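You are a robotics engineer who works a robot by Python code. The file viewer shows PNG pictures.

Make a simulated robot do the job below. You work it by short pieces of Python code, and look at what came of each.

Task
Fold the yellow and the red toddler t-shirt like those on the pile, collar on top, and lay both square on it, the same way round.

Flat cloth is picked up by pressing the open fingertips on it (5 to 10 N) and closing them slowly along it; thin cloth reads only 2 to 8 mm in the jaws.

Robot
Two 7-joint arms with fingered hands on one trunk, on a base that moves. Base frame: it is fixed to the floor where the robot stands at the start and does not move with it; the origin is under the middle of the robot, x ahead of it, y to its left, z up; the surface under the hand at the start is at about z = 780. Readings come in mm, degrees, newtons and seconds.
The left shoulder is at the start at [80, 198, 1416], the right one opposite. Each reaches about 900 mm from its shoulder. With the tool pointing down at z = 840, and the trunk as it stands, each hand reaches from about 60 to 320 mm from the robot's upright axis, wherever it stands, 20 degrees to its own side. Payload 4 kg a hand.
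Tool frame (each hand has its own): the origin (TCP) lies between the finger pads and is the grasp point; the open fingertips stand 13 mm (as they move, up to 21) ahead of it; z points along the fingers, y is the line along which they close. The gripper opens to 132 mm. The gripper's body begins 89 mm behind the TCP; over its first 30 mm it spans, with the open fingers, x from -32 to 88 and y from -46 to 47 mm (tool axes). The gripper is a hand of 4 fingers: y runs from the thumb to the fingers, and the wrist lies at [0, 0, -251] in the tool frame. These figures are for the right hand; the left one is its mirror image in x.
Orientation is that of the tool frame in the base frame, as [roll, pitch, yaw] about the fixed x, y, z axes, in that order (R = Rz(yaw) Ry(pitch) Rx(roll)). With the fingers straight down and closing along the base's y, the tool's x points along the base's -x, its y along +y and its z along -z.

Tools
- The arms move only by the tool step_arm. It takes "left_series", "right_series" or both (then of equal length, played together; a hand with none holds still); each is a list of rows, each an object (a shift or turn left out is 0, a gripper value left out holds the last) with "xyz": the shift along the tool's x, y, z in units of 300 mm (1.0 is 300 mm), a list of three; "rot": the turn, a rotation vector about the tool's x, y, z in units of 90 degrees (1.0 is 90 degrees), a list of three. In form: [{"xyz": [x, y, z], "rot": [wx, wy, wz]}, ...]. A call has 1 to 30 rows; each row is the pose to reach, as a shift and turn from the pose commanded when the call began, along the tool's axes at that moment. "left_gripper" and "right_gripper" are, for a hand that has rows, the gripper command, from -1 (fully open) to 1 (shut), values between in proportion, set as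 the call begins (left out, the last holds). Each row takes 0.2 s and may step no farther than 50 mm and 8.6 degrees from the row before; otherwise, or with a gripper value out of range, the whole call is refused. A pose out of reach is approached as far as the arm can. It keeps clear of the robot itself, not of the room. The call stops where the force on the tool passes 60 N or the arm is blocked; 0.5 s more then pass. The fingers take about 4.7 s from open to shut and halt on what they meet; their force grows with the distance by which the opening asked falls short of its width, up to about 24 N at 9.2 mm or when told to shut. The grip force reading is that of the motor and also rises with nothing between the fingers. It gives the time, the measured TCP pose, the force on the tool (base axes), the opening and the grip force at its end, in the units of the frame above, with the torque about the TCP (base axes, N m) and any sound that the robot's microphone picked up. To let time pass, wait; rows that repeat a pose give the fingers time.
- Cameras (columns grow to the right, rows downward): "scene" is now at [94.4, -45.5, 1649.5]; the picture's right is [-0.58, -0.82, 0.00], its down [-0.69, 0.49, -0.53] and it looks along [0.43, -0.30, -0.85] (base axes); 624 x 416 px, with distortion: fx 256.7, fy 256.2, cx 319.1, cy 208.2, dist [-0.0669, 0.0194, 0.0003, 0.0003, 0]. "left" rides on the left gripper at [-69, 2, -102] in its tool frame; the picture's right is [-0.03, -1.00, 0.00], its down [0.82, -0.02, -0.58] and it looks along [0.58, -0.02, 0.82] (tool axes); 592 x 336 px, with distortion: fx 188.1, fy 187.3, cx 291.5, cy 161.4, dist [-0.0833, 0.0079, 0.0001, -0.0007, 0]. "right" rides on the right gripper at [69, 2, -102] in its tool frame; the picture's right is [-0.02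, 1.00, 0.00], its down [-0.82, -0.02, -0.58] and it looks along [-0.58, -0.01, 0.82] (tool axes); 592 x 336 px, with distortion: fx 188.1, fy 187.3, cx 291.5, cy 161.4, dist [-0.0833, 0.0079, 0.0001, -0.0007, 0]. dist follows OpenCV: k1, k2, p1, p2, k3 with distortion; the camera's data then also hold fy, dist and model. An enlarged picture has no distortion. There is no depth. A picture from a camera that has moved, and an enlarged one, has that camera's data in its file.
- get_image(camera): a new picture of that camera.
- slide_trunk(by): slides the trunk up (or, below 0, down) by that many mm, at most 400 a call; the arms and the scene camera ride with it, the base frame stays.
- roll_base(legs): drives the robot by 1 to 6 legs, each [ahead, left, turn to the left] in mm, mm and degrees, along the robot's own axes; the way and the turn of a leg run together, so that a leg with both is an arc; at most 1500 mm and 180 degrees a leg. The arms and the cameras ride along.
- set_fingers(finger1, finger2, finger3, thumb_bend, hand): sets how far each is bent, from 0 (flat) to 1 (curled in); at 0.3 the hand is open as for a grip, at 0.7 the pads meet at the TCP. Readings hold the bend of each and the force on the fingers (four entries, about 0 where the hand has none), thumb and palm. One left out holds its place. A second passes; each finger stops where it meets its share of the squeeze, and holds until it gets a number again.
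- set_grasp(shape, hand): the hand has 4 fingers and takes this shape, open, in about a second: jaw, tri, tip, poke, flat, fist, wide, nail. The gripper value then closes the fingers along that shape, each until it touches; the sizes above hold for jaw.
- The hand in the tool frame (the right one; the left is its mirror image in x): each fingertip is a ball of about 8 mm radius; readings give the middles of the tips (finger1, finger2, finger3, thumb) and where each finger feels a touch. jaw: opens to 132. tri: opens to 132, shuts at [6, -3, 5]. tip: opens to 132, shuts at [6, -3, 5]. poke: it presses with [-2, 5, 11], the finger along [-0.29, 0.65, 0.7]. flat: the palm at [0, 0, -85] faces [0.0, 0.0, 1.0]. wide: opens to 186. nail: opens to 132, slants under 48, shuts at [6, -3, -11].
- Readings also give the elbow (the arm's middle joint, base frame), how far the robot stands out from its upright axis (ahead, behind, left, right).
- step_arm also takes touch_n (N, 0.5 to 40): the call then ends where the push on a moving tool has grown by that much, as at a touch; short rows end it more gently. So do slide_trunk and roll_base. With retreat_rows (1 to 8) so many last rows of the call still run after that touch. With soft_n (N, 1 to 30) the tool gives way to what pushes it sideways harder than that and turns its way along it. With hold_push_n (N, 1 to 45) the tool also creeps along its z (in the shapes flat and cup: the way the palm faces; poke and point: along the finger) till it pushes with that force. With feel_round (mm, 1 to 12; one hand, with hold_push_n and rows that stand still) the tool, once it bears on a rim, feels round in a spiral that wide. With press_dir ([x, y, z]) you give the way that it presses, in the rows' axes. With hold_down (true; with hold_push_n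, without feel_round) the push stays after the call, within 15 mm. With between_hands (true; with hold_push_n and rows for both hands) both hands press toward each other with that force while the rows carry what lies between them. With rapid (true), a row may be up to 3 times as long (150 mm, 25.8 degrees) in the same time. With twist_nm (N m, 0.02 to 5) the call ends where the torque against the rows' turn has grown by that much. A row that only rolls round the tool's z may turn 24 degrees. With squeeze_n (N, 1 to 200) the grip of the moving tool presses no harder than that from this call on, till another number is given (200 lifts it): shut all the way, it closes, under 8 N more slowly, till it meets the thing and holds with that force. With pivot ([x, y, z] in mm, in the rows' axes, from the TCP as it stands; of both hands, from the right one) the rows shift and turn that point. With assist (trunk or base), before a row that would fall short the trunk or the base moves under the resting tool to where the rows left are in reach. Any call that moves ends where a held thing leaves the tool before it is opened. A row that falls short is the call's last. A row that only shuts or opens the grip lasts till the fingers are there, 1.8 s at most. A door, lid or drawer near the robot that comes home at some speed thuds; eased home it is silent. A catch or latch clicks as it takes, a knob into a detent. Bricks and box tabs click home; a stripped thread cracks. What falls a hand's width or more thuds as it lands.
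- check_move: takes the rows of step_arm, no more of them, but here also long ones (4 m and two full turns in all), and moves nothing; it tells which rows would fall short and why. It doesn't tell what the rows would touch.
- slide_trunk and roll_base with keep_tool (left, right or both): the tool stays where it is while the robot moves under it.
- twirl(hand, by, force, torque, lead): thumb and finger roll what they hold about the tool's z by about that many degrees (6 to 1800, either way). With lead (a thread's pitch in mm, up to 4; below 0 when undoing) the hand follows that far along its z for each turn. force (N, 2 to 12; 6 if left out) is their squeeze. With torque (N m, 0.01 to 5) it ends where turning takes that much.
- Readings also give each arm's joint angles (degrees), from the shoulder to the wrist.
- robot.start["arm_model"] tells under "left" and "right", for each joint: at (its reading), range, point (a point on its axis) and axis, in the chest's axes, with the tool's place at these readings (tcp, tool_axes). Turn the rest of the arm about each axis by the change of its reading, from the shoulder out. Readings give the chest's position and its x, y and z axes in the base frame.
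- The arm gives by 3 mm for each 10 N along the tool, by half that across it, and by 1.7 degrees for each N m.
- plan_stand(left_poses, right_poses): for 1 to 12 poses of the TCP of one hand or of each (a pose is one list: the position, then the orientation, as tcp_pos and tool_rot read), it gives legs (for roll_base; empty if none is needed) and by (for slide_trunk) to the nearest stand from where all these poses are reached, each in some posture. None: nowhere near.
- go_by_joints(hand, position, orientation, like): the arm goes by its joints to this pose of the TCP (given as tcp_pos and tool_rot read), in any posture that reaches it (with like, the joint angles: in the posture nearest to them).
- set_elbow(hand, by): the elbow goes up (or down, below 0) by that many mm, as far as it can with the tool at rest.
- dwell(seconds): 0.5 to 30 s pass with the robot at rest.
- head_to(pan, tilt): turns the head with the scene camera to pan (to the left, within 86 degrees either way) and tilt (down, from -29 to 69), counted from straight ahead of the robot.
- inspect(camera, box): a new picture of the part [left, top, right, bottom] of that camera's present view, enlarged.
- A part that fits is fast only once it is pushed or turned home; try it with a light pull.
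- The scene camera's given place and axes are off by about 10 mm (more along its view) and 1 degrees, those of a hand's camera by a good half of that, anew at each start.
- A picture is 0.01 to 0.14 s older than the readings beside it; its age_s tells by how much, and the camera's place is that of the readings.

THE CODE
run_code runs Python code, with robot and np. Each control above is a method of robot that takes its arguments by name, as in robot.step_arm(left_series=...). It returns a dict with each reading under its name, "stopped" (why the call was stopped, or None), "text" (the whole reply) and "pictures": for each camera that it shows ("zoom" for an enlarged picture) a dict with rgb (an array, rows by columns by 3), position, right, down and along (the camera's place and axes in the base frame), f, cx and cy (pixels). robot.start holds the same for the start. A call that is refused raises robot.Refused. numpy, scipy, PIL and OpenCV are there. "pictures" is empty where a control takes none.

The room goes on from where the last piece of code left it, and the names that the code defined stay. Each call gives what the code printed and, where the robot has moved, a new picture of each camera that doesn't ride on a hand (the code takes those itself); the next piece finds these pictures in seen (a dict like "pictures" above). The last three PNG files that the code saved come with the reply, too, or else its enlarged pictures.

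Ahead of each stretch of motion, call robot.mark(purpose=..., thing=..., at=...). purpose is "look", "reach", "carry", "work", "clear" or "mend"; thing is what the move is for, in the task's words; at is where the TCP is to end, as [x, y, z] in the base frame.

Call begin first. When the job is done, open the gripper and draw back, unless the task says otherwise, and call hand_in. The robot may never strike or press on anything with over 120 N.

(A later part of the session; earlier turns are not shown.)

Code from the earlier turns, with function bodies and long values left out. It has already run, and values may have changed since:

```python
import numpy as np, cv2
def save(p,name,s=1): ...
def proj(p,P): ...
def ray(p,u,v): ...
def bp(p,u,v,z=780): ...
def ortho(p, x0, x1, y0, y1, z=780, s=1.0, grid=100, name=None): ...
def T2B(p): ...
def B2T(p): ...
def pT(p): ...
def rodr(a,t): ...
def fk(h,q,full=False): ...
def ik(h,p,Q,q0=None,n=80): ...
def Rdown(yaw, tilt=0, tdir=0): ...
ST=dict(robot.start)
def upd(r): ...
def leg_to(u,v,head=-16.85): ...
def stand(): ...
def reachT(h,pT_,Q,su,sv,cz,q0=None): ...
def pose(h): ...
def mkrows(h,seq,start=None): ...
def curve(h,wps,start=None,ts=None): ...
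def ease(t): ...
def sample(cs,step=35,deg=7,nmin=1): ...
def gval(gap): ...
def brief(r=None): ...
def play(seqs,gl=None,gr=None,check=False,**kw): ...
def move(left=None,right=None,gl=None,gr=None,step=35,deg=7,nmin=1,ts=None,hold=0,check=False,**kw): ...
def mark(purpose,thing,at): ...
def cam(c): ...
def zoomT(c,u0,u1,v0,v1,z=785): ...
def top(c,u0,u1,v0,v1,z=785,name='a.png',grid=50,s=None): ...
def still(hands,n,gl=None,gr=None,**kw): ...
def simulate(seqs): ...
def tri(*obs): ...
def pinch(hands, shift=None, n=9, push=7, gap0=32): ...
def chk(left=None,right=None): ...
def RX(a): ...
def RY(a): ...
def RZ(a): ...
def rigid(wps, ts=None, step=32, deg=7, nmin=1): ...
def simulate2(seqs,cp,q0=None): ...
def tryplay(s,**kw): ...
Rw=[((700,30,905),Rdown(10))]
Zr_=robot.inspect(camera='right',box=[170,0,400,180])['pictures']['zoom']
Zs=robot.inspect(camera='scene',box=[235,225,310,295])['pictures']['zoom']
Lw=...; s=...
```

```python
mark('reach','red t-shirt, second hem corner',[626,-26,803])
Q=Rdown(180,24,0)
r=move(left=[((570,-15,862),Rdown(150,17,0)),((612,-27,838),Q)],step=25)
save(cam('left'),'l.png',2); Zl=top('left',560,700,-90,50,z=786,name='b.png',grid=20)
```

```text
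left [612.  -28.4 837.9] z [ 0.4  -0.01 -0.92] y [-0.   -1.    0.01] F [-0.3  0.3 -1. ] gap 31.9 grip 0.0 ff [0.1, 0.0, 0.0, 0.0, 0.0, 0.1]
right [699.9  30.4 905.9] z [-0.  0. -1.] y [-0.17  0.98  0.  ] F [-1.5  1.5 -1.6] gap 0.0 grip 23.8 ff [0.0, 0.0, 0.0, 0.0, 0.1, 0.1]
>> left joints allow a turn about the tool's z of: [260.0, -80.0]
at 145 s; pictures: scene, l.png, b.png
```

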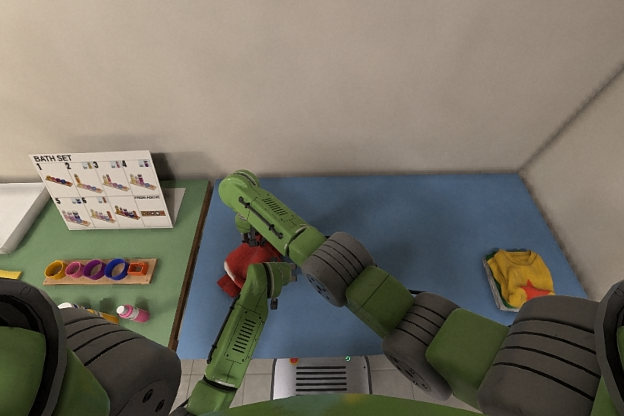

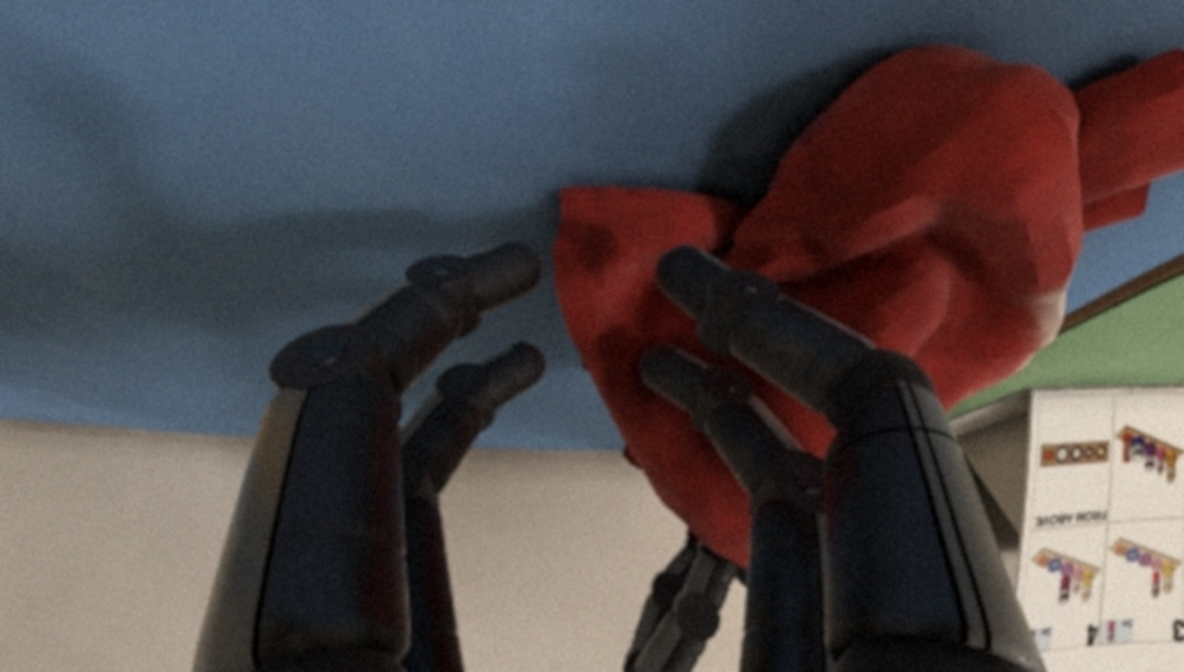

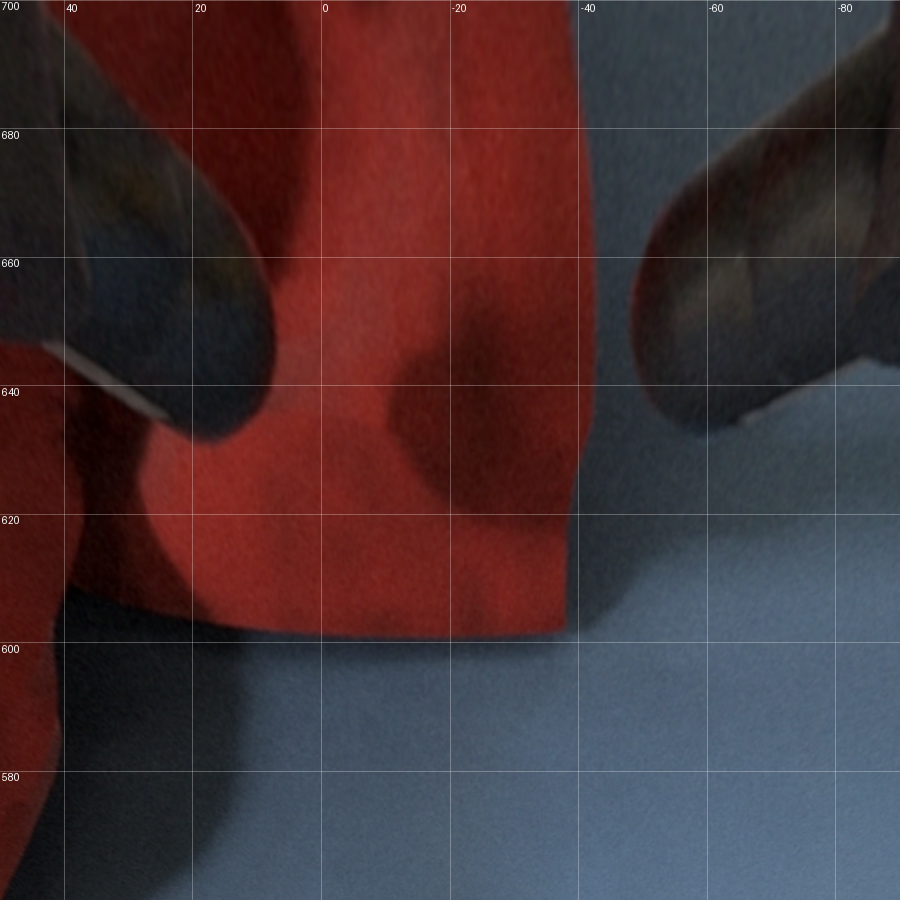

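```python
r=move(left=[((625,-28,804),Q)],step=15,gl=30)
save(cam('left'),'l0.png',2)
pd=(pose('left')[1].T@np.array([0,0,-1.])).tolist()
r=still(['left'],4,hold_push_n=5,press_dir=pd)
p,Qc=pose('left')
r=upd(robot.step_arm(left_series=mkrows('left',[(p+np.array([0,8,0])*min(1,(i+1)/5),Qc) for i in range(9)]),left_gripper=1.0,hold_push_n=5,press_dir=pd)); brief(r)
save(cam('left'),'l.png',2); save(robot.inspect(camera='left',box=[225,80,375,200])['pictures']['zoom'],'l2.png',2)
```

```text
left [625.  -26.8 804. ] z [ 0.41 -0.   -0.91] y [ 0. -1.  0.] F [-0.9  0.9 -1.2] gap 29.6 grip 0.0 ff [0.1, 0.0, 0.1, 0.1, 0.1, 0.0]
right [699.9  30.4 905.9] z [-0.  0. -1.] y [-0.17  0.98  0.  ] F [-1.5  1.5 -1.6] gap 0.0 grip 24.3 ff [0.0, 0.0, 0.0, 0.1, 0.1, 0.0]
>> left joints allow a turn about the tool's z of: [260.0, -80.0]
left [625.1 -28.  801.8] z [ 0.41  0.   -0.91] y [-0. -1. -0.] F [-2.5 -1.   7.7] gap 30.4 grip 0.1 ff [6.8, 0.0, 0.1, 0.0, 2.2, 0.0]
right [699.6  30.2 906. ] z [-0.  0. -1.] y [-0.17  0.98  0.  ] F [ 0.3  0.8 -0.5] gap 0.0 grip 23.8 ff [0.0, 0.0, 0.0, 0.0, 0.0, 0.0]
>> left joints allow a turn about the tool's z of: [260.0, -80.0]
left [625.3 -22.  804.3] z [ 0.41 -0.   -0.91] y [-0. -1.  0.] F [-2.6 -4.5  7.5] gap 0.0 grip 4.5 ff [13.0, 0.1, 0.0, 0.1, 0.0, 0.1]
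right [699.3  29.7 906.3] z [ 0.    0.01 -1.  ] y [-0.17  0.98  0.01] F [ 0.4  0.7 -0.5] gap 0.0 grip 24.2 ff [0.0, 0.1, 0.0, 0.1, 0.0, 0.0]
>> left joints allow a turn about the tool's z of: [260.0, -80.0]
at 150 s; pictures: scene, l0.png, l.png, l2.png
```

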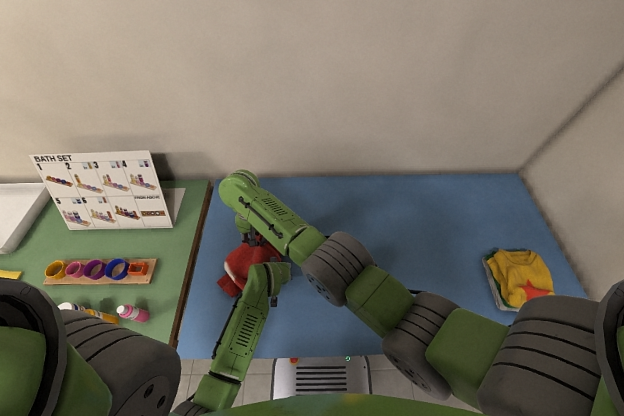

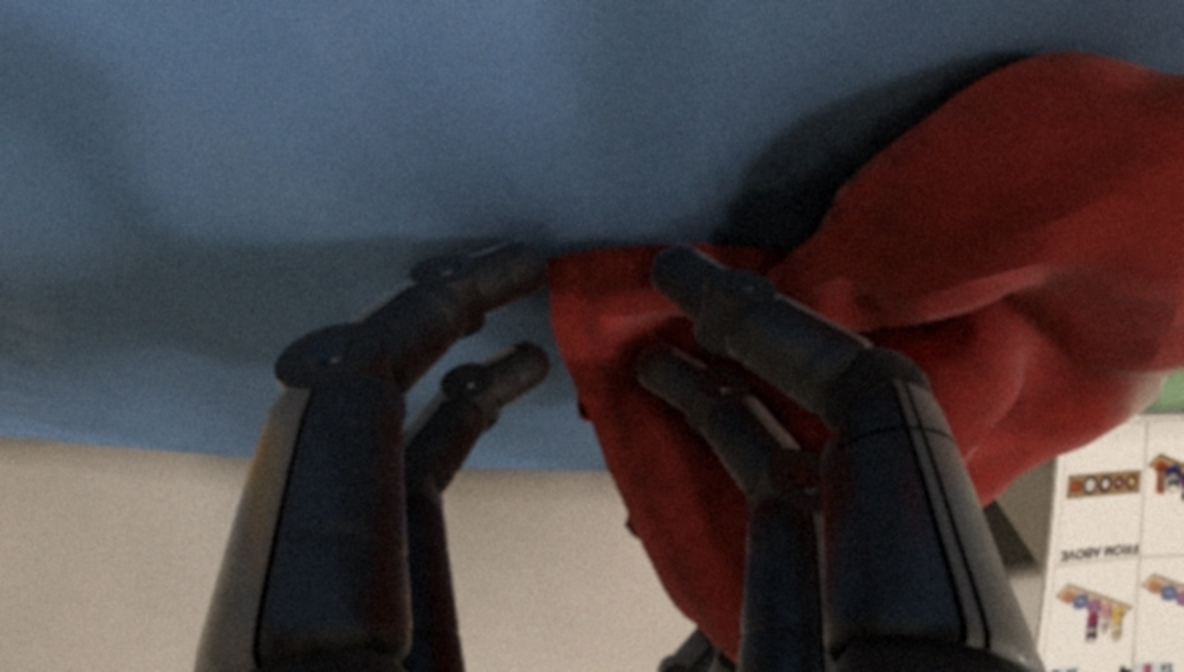

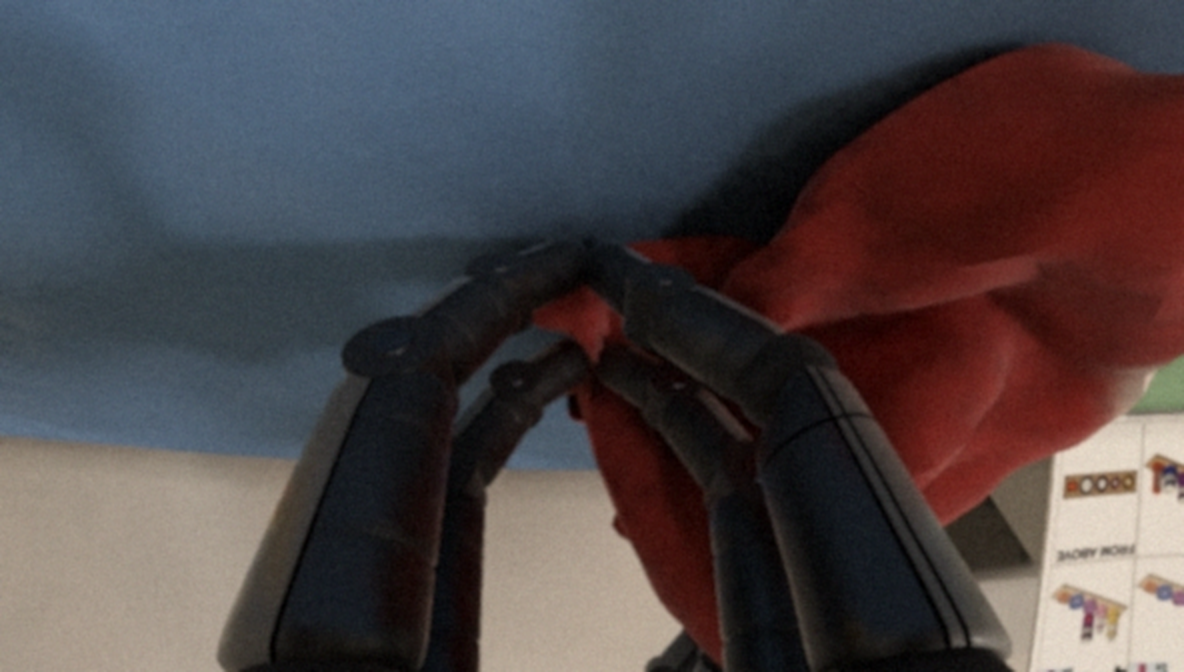

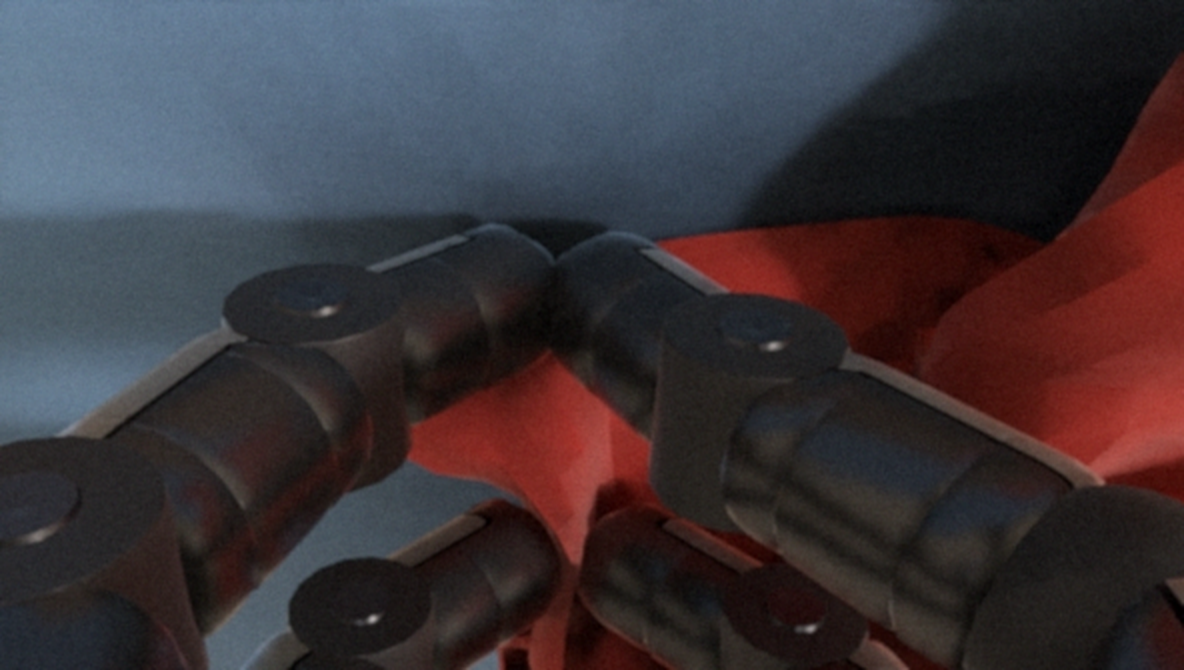

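```python
mark('work','red t-shirt, lift by the hem to unfold it',[530,0,1220])
r=move(left=[((612,-22,825),Q),((570,-10,875),Rdown(180,18,0))],step=18,gl=0,hold=2)
save(cam('left'),'l.png',2); save(robot.inspect(camera='left',box=[225,80,375,200])['pictures']['zoom'],'l2.png',2); save(cam('right'),'r.png',2)
```

```text
left [569.2  -7.8 870.8] z [ 0.31  0.   -0.95] y [-0. -1. -0.] F [-0.4 -1.1 -2.6] gap 0.0 grip 23.9 ff [0.0, 0.0, 0.0, 0.0, 0.0, 0.0]
right [700.4  30.6 905.5] z [-0.  0. -1.] y [-0.17  0.98  0.  ] F [-1.2  1.5 -1.8] gap 0.0 grip 23.6 ff [0.0, 0.0, 0.0, 0.0, 0.0, 0.0]
>> left joints allow a turn about the tool's z of: [250.0, -90.0]
at 154 s; pictures: scene, l.png, l2.png, r.png
```

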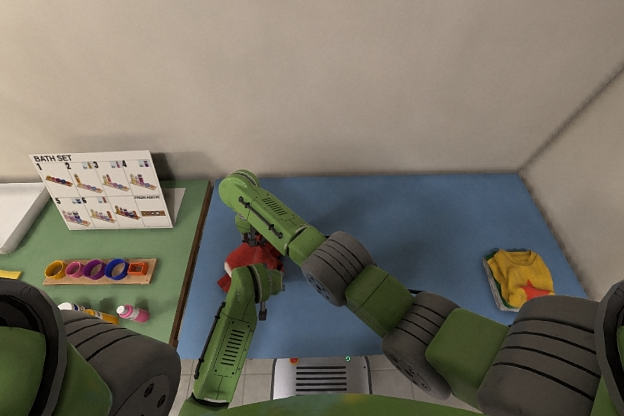

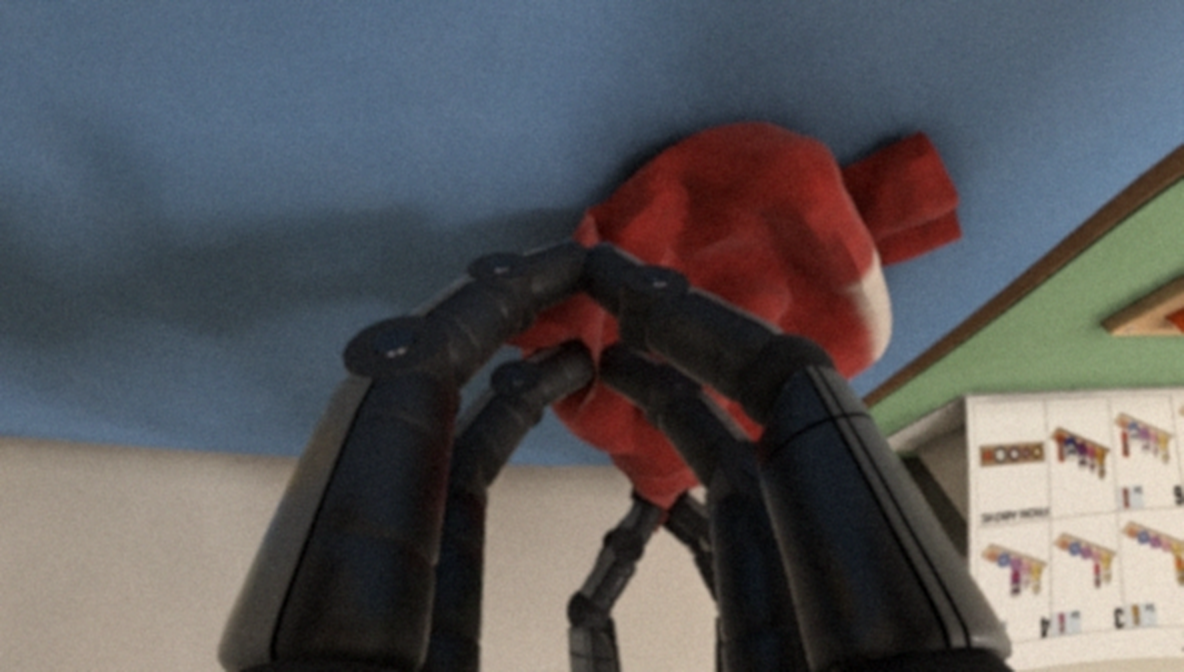

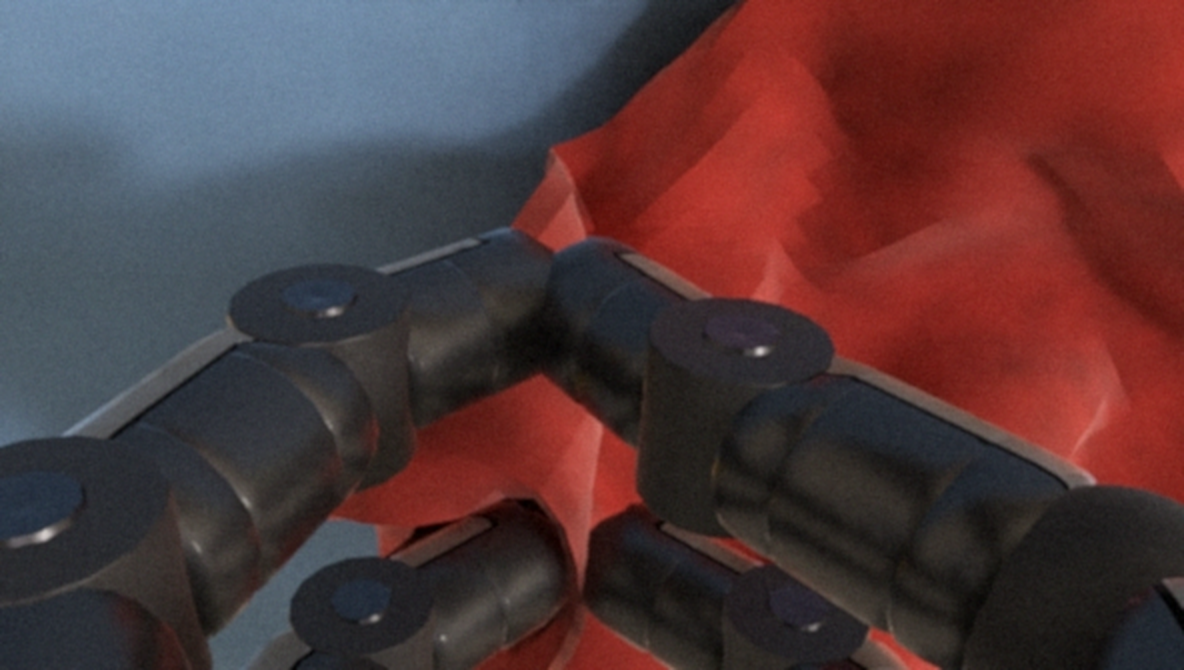

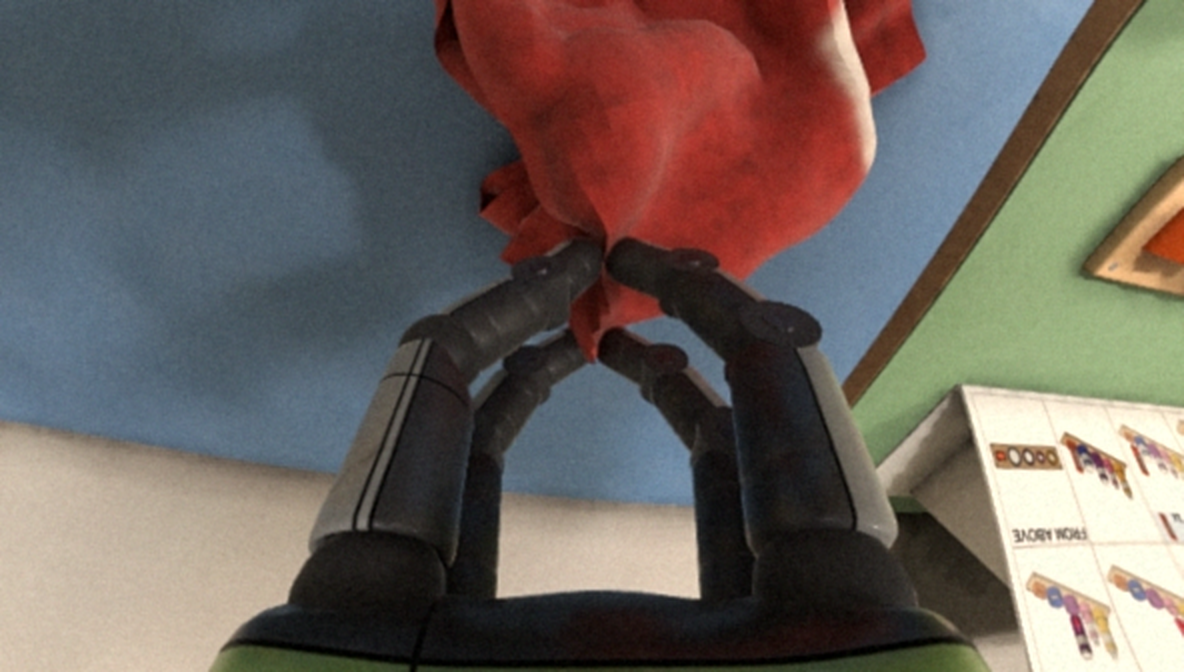

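```python
def Lq(t,yaw=180,f=0): return RX(-t)@Rdown(yaw,f,0)   # fingers lean toward -v by t
def Rq(t,yaw=0,f=0): return RX(t)@Rdown(yaw,f,0)      # fingers lean toward +v by t
print(Lq(50)[:,2],Rq(50)[:,2])
for tl,tr,zz in ((55,45,1200),(45,40,1200),(60,50,1220)):
    Lw=[((585,5,990),Lq(tl*0.35,180,12)),((638,-100,zz),Lq(tl,180,10))]
    Rw=[((735,15,1000),Rq(tr*0.35,5)),((802,-100,zz),Rq(tr,0,5))]
    s=sample({'left':curve('left',Lw,ts=[0.35,1]),'right':curve('right',Rw,ts=[0.35,1])},step=30); print(tl,tr,len(s['left']))
    simulate(s); chk(s['left'],s['right'])
```

```text
[ 0.         -0.76604444 -0.64278761] [ 0.          0.76604444 -0.64278761]
55 45 15
left worst 46.6 min [-13. -44.  23.  94. 144. 102.  24.] max [ 18. -28.  78. 121. 162. 162.  71.]
right worst 0.4 min [ -44.    4.   45.   19.   34. -122.  -23.] max [  -9.   23.   85.   29.   86. -105.  -23.]
left hand would fall short: row 9, 10, 11, 12, 13, 14, 15 (row 9: the arm would meet the robot's body; short by 7.0 mm and 1.0 degrees; the last pose is in reach with the trunk moved by -50.0 mm; with assist the robot looks for a place from which the rows are in reach)
45 40 15
left worst 0.3 min [-13. -47.  23.  91. 139. 102.  25.] max [ 13. -34.  85. 121. 161. 162.  71.]
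right worst 0.5 min [ -44.    7.   45.   19.   34. -125.  -23.] max [ -11.   24.   86.   27.   82. -105.  -20.]
left hand would fall short: row 9, 10, 11, 12, 13, 14, 15 (row 9: the arm would meet the robot's body; short by 25.0 mm and 3.0 degrees; no clear posture reaches the last pose from here; it does with the base 0.0 mm ahead and 100.0 to the left; with assist the robot looks for a place from which the rows are in reach)
60 50 16
left worst 71.7 min [-13. -45.  23.  88. 147. 101.  24.] max [ 20. -27.  86. 120. 162. 162.  71.]
right worst 0.4 min [ -44.    3.   45.   19.   34. -121.  -25.] max [  -7.   23.   86.   30.   91. -104.  -23.]
left hand would fall short: row 10, 11, 12, 13, 14, 15, 16 (row 10: the arm would meet the robot's body; short by 26.0 mm and 4.0 degrees; the last pose is in reach with the trunk moved by -50.0 mm; with assist the robot looks for a place from which the rows are in reach)
at 157 s; pictures: scene
```

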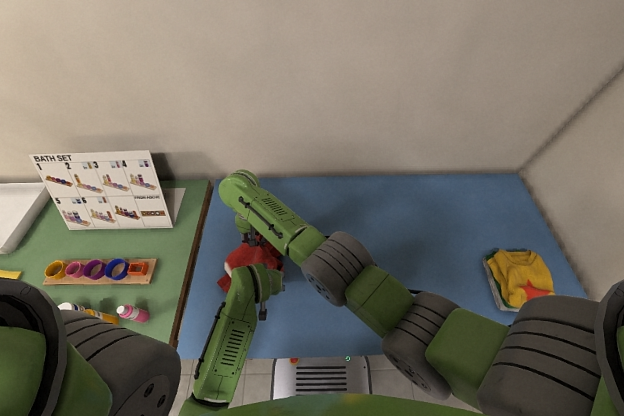

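```python
for tl,tr,vv,du in ((42,40,-210,20),(35,45,-210,40)):
    Lw=[((600,-40,990),Lq(tl*0.3,180,12)),((638+du,vv,1200),Lq(tl,180,10))]
    Rw=[((750,-25,1000),Rq(tr*0.35,5)),((802+du,vv,1200),Rq(tr,0,5))]
    s=sample({'left':curve('left',Lw,ts=[0.33,1]),'right':curve('right',Rw,ts=[0.33,1])},step=30); print(tl,tr,len(s['left']))
    simulate(s); chk(s['left'],s['right'])
```

```text
42 40 17
left worst 0.1 min [-17. -39.  23. 102. 136. 102.  46.] max [ -7.  -6.  62. 119. 151. 162.  73.]
right worst 0.4 min [ -43.    5.   46.   16.   34. -134.  -27.] max [   3.   23.   87.   26.   92. -105.  -23.]
every row is in reach
35 45 18
left worst 0.1 min [-19. -39.  23.  87. 129. 102.  44.] max [ -9.  -9.  72. 119. 144. 162.  73.]
right worst 0.4 min [ -43.    6.   46.   16.   34. -131.  -29.] max [   4.   23.   80.   27.   94. -105.  -23.]
every row is in reach
at 160 s; pictures: scene
```

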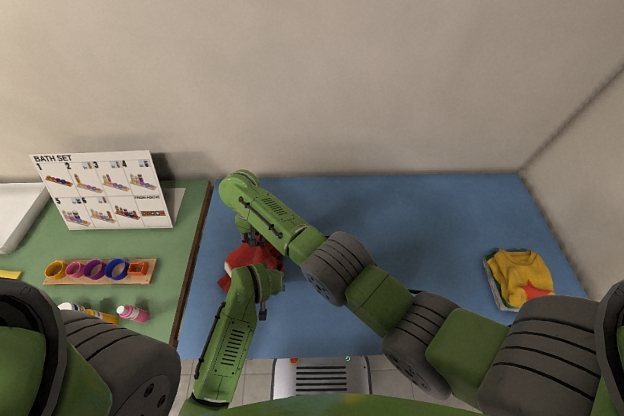

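```python
tl,tr,vv,du=42,40,-210,20
mark('work','red t-shirt, lift by the hem to unfold it',[658,-210,1200])
Lw=[((600,-40,990),Lq(tl*0.3,180,12)),((638+du,vv,1200),Lq(tl,180,10))]
Rw=[((750,-25,1000),Rq(tr*0.35,5)),((802+du,vv,1200),Rq(tr,0,5))]
s=sample({'left':curve('left',Lw,ts=[0.33,1]),'right':curve('right',Rw,ts=[0.33,1])},step=26)
r=tryplay(s)
save(cam('left'),'l.png',2); save(cam('right'),'r.png',2)
save(robot.inspect(camera='scene',box=[230,100,430,290])['pictures']['zoom'],'z.png',2)
```

```text
left [ 660.6 -211.3 1198.6] z [ 0.17 -0.66 -0.74] y [ 0.01 -0.75  0.67] F [ 0.2  0.8 -2.3] gap 0.0 grip 24.0 ff [0.0, 0.0, 0.0, 0.0, 0.1, 0.1]
right [ 820. -210. 1201.] z [ 0.09  0.64 -0.76] y [-0.    0.77  0.64] F [-0.8  2.6 -1.4] gap 0.0 grip 24.4 ff [0.0, 0.0, 0.0, 0.0, 0.0, 0.1]
>> left joints allow a turn about the tool's z of: [250.0, -100.0]
>> right joints allow a turn about the tool's z of: [200.0, -180.0]
at 168 s; pictures: scene, l.png, r.png, z.png
```

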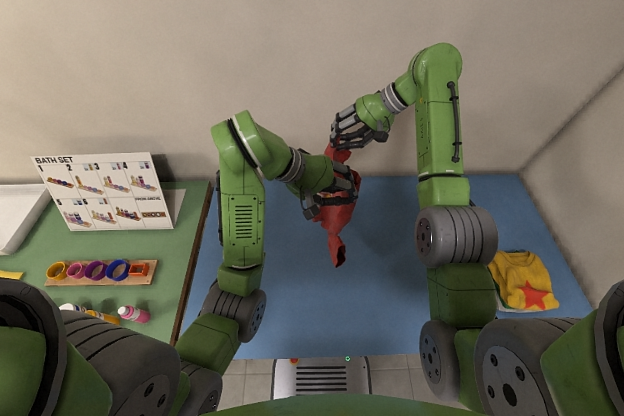

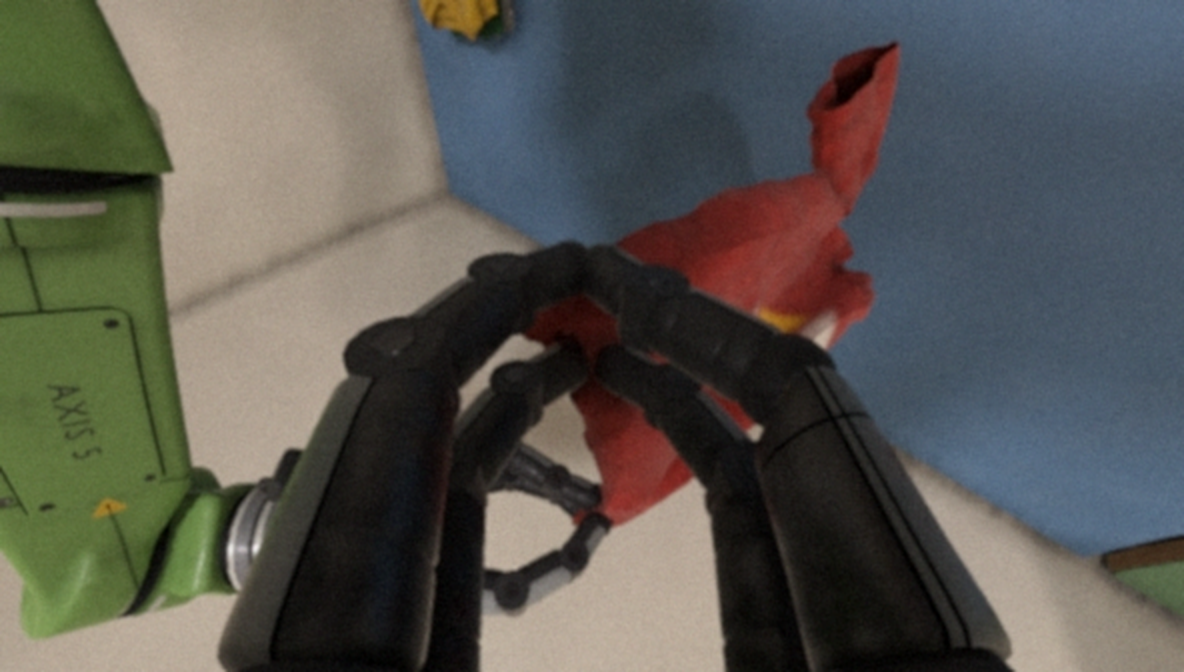

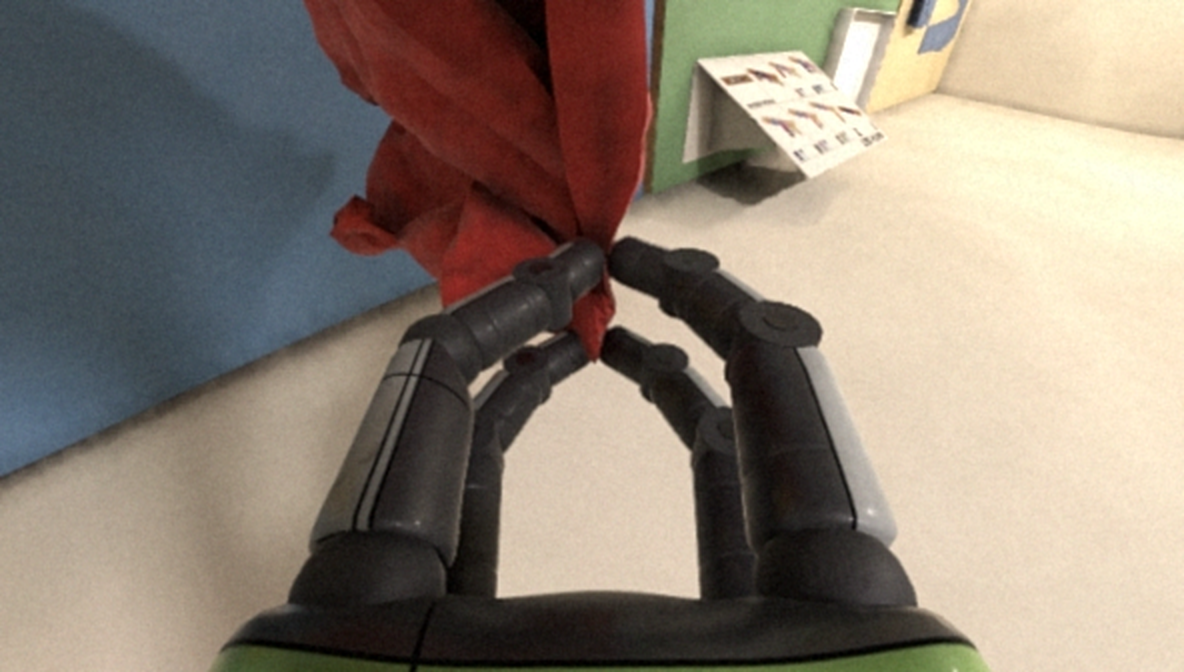

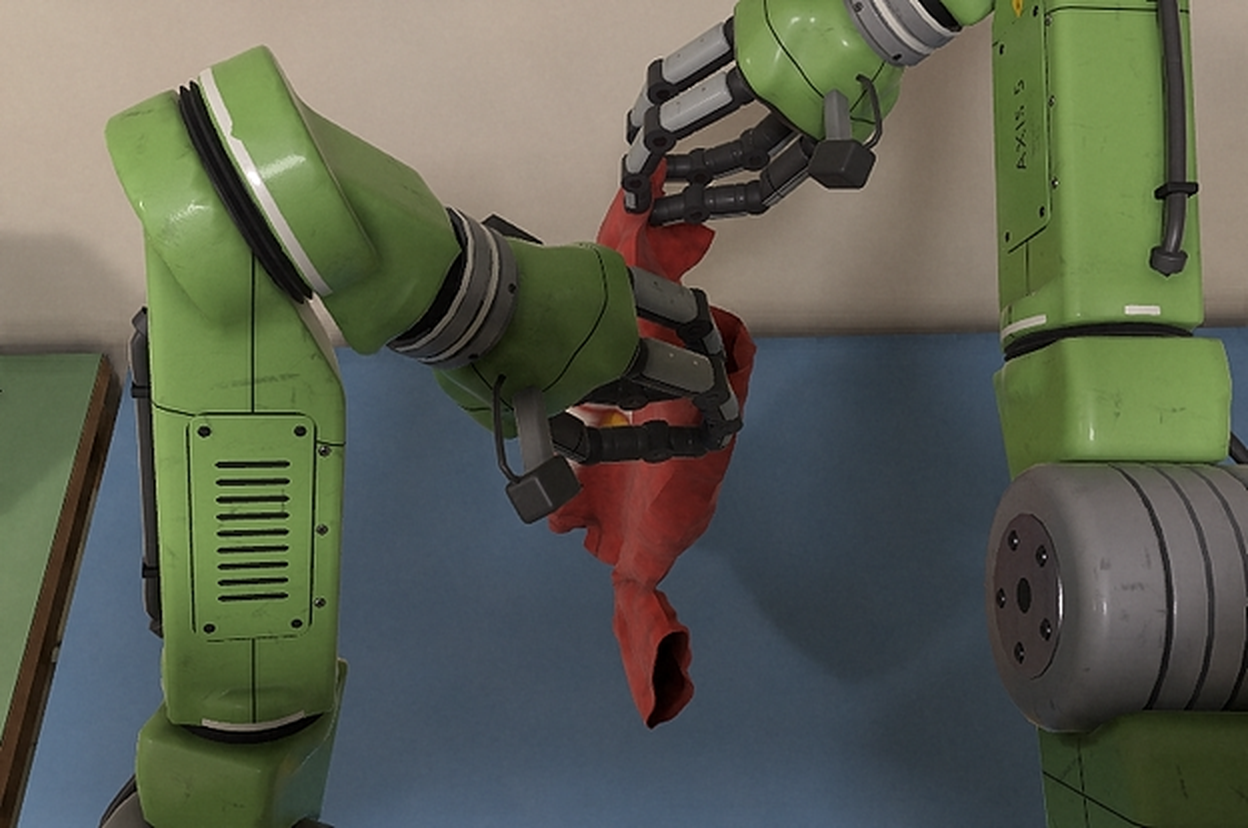

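```python
Zs=robot.inspect(camera='scene',box=[230,100,430,290])['pictures']['zoom']; L=cam('left'); R=cam('right')
print('near sleeve tip',tri((Zs,326,363),(L,448.5,21.5)))
print('near armpit',tri((Zs,307,287),(L,422,106)))
print('collar',tri((Zs,276,262),(L,436,148)))
print('far sleeve', [bp(pT(R),167,108,z).round() for z in (850,880,910)])
save(robot.inspect(camera='left',box=[260,10,470,280])['pictures']['zoom'],'l.png',2.4)
save(robot.inspect(camera='right',box=[140,0,350,190])['pictures']['zoom'],'r.png',2.4)
save(robot.inspect(camera='scene',box=[305,135,375,275])['pictures']['zoom'],'z.png',2.2)
```

```text
near sleeve tip (array([ 594.3, -202.5,  898.4]), [9.8, 9.8])
near armpit (array([ 740.9, -184.6,  841.9]), [7.4, 7.4])
collar (array([ 596.7, -148.3, 1205.5]), [9.9, 9.9])
far sleeve [array([ 889., -241.,  850.]), array([ 878., -243.,  880.]), array([ 868., -245.,  910.])]
at 172 s; pictures: l.png, r.png, z.png
```

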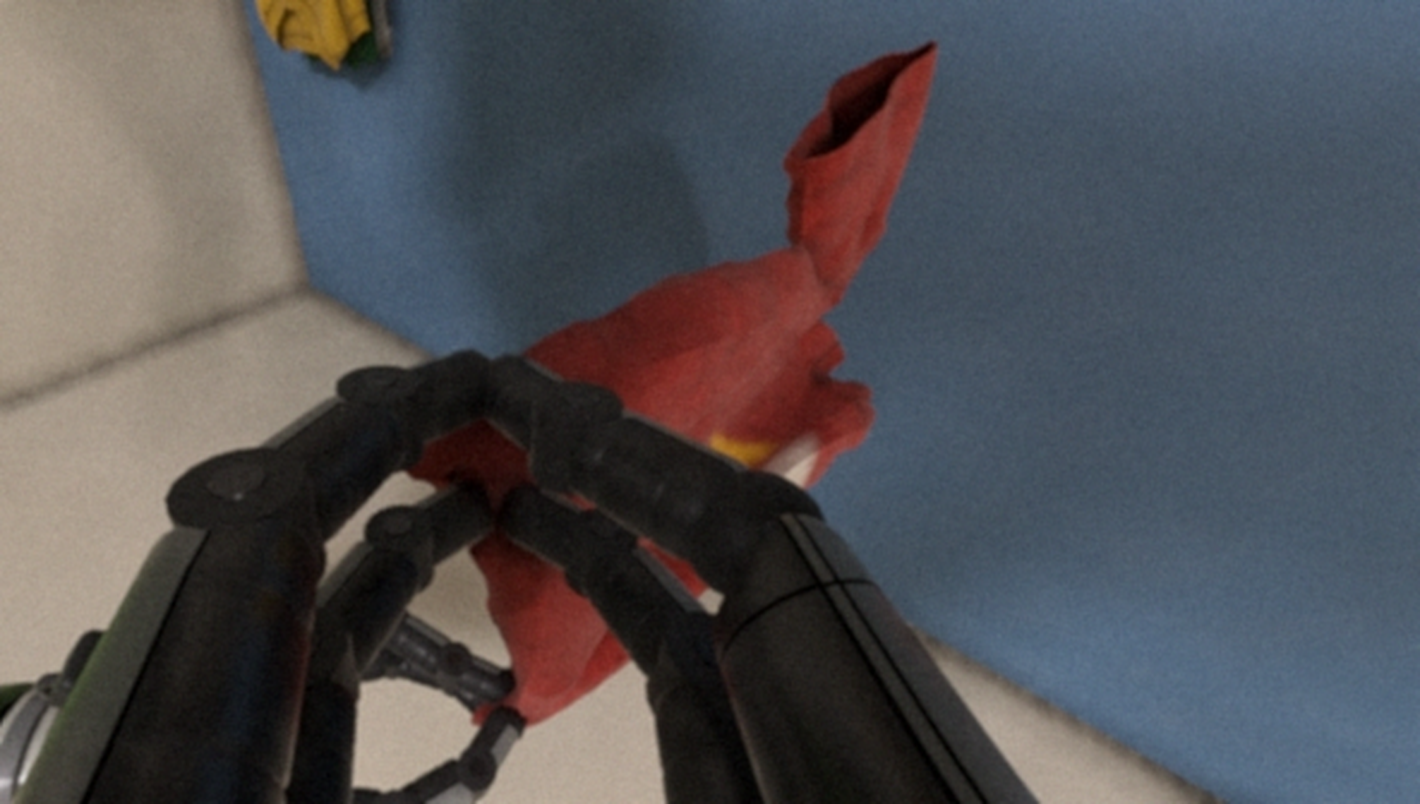

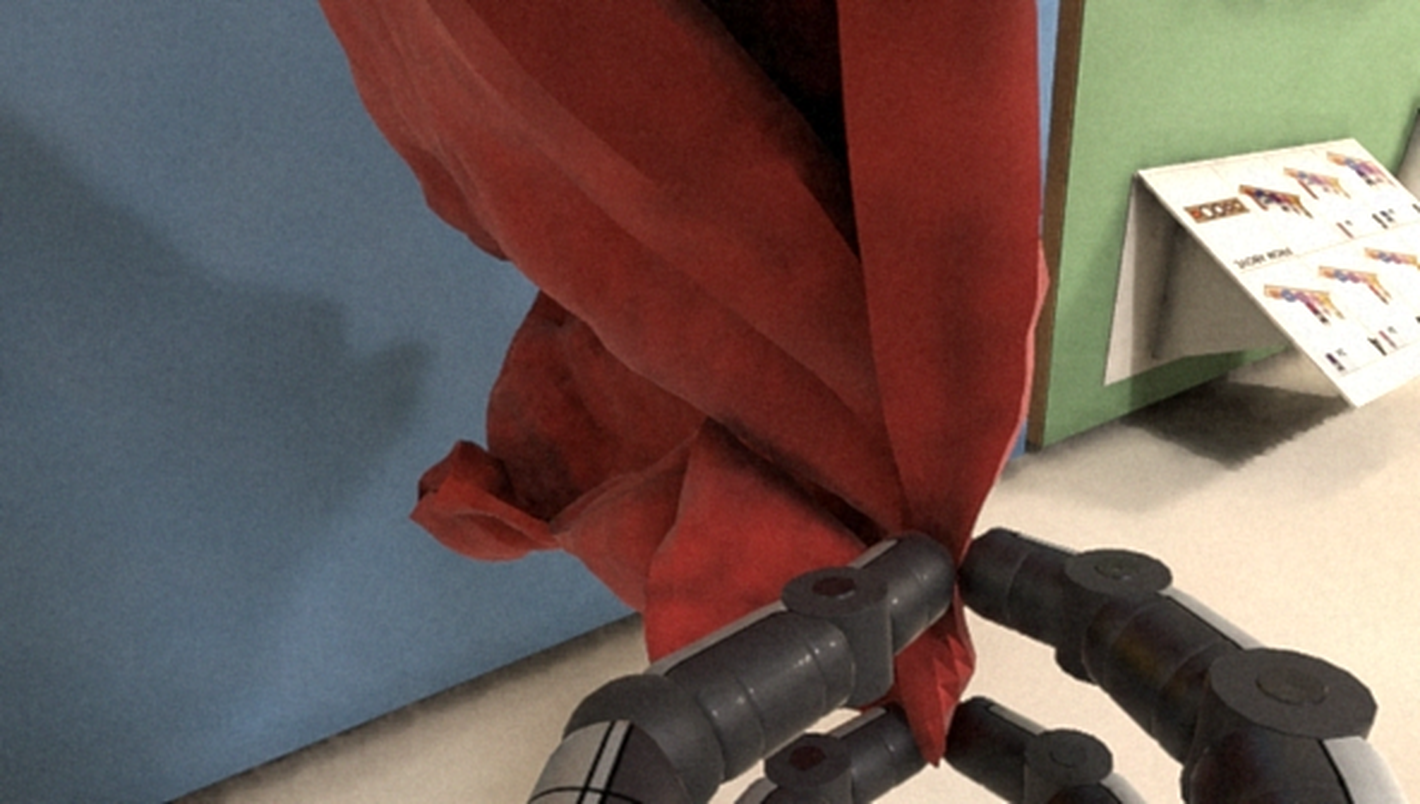

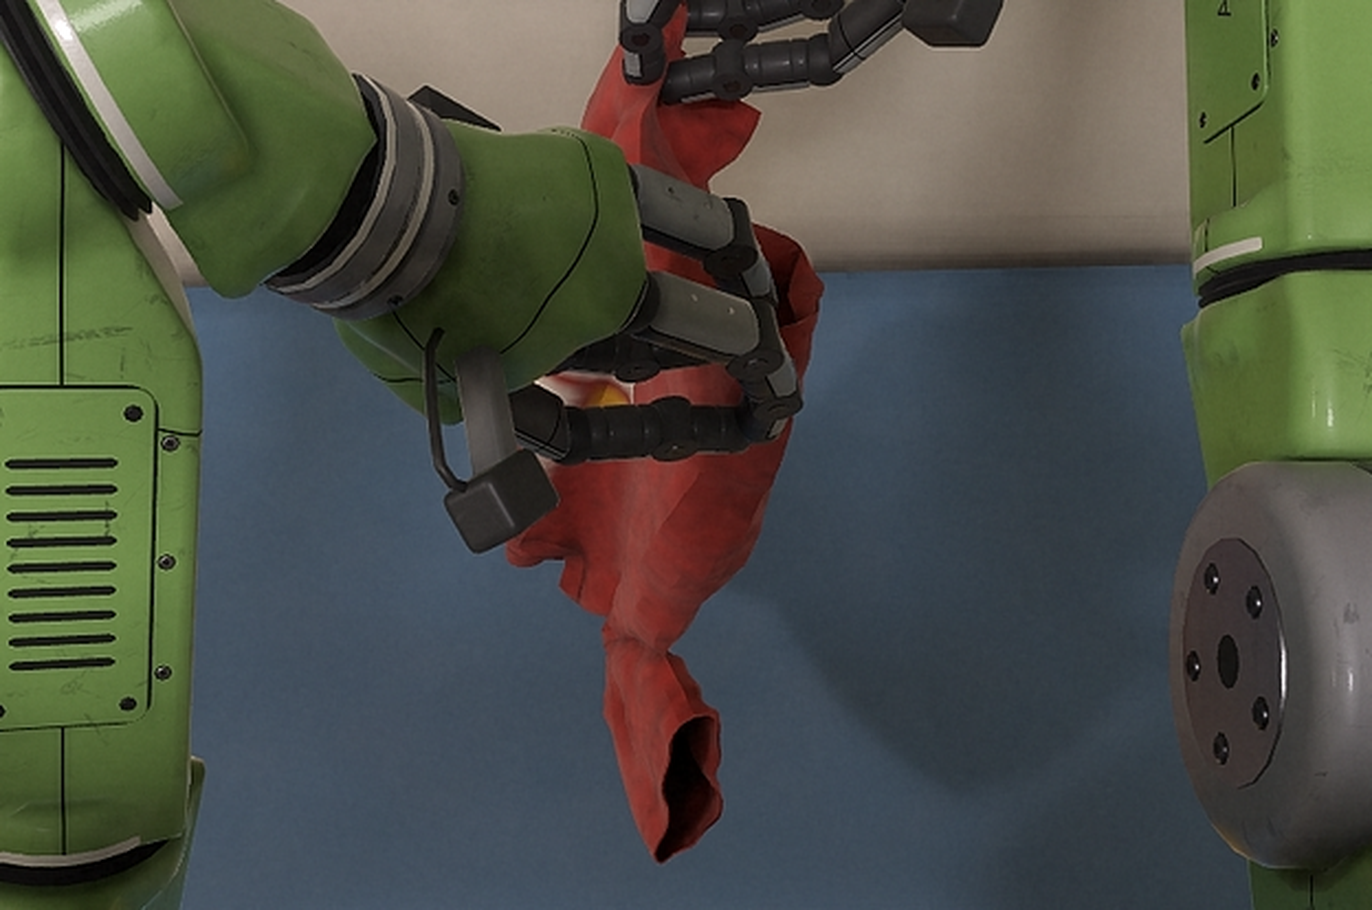

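```python
cp=B2T(ST['chest position']); print(cp)
st={h:(pose(h)[0]+[0,0,-40],pose(h)[1]) for h in('left','right')}
L1=[((645,-245,1135),Lq(42,180,8)),((600,-400,990),Lq(36,180,4))]
R1=[((813,-245,1135),Rq(40,0,4)),((770,-400,990),Rq(32,0,2))]
s1=sample({'left':curve('left',L1,start=st['left'],ts=[0.18,1]),'right':curve('right',R1,start=st['right'],ts=[0.18,1])},step=26)
q1=simulate2(s1,cp+[0,0,-40])
st2={h:(s1[h][-1][0]+[0,-130,0],s1[h][-1][1]) for h in s1}
L2=[((585,-615,812),Lq(25,180,0))]; R2=[((755,-615,812),Rq(25,0,0))]
s2=sample({'left':curve('left',L2,start=st2['left']),'right':curve('right',R2,start=st2['right'])},step=26)
q2=simulate2(s2,cp+[0,-130,-40],q1)
chk([(s1['left'][-1][0]+[0,0,40],s1['left'][-1][1]),(s2['left'][-1][0]+[0,130,40],s2['left'][-1][1])],[(s1['right'][-1][0]+[0,0,40],s1['right'][-1][1]),(s2['right'][-1][0]+[0,130,40],s2['right'][-1][1])])
```

```text
[ 236.22597846 -155.1885856  1402.8       ]
left worst 0.5 min [-48.  -5.  -2. 101. 152. 115.  73.] max [-18.  17.  48. 109. 162. 157. 108.]
right worst 0.5 min [   3.    1.   70.   22.   87. -142.  -48.] max [  22.    9.   84.   30.   95. -136.  -24.]
left worst 34.2 min [-61.  22. -12.  67. 162.  86. 109.] max [-49.  33.  -6. 113. 162. 113. 125.]
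right worst 0.3 min [  23.    2.   30.   30.   60. -140.  -81.] max [  29.   19.   68.   35.   86. -115.  -50.]
left hand would fall short: row 2 (row 2: joint 3, 5 at its end (1 is at the shoulder); short by 101.0 mm and 5.0 degrees; another posture of the arm reaches the last pose; with assist the robot looks for a place from which the rows are in reach)
at 174 s; pictures: scene
```

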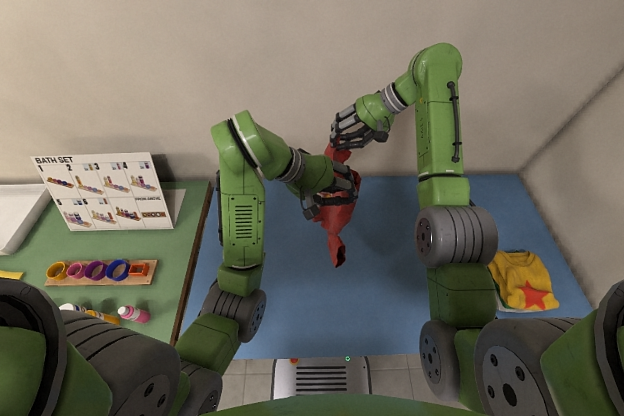

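```python
for tl in (12,20,28):
    L1=[((645,-240,1135),Lq(38,180,8)),((590,-395,890),Lq(tl,180,2))]
    R1=[((813,-240,1135),Rq(40,0,4)),((760,-395,890),Rq(32,0,0))]
    s1=sample({'left':curve('left',L1,start=st['left'],ts=[0.14,1]),'right':curve('right',R1,start=st['right'],ts=[0.14,1])},step=26)
    print(tl); q1=simulate2(s1,cp+[0,0,-40])
    ext=lambda h:[(p+[0,0,40],Q) for p,Q in s1[h]]+[(s1[h][-1][0]+[0,-30,40-78],s1[h][-1][1])]
    chk(ext('left'),ext('right'))
```

```text
12
left worst 0.4 min [-55.  -7.  17.  74. 139. 118.  71.] max [-18.  16.  50. 104. 150. 158. 107.]
right worst 0.4 min [   3.    1.   53.   22.   76. -139.  -63.] max [  22.    9.   84.   34.   95. -128.  -24.]
every row is in reach
20
left worst 0.4 min [-53.  -7.  15.  82. 145. 111.  71.] max [-18.  11.  50. 104. 154. 158. 109.]
right worst 0.4 min [   3.    1.   53.   22.   76. -139.  -63.] max [  22.    9.   84.   34.   95. -128.  -24.]
every row is in reach
28
left worst 4.0 min [-51.  -7. -12.  92. 146. 105.  71.] max [-18.  20.  50. 106. 162. 158. 110.]
right worst 0.4 min [   3.    1.   53.   22.   76. -139.  -63.] max [  22.    9.   84.   34.   95. -128.  -24.]
left hand would fall short: row 18 (row 18: joint 3, 5 at its end (1 is at the shoulder); short by 64.0 mm and 1.0 degrees; another posture of the arm reaches the last pose; with assist the robot looks for a place from which the rows are in reach)
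at 177 s; pictures: scene
```

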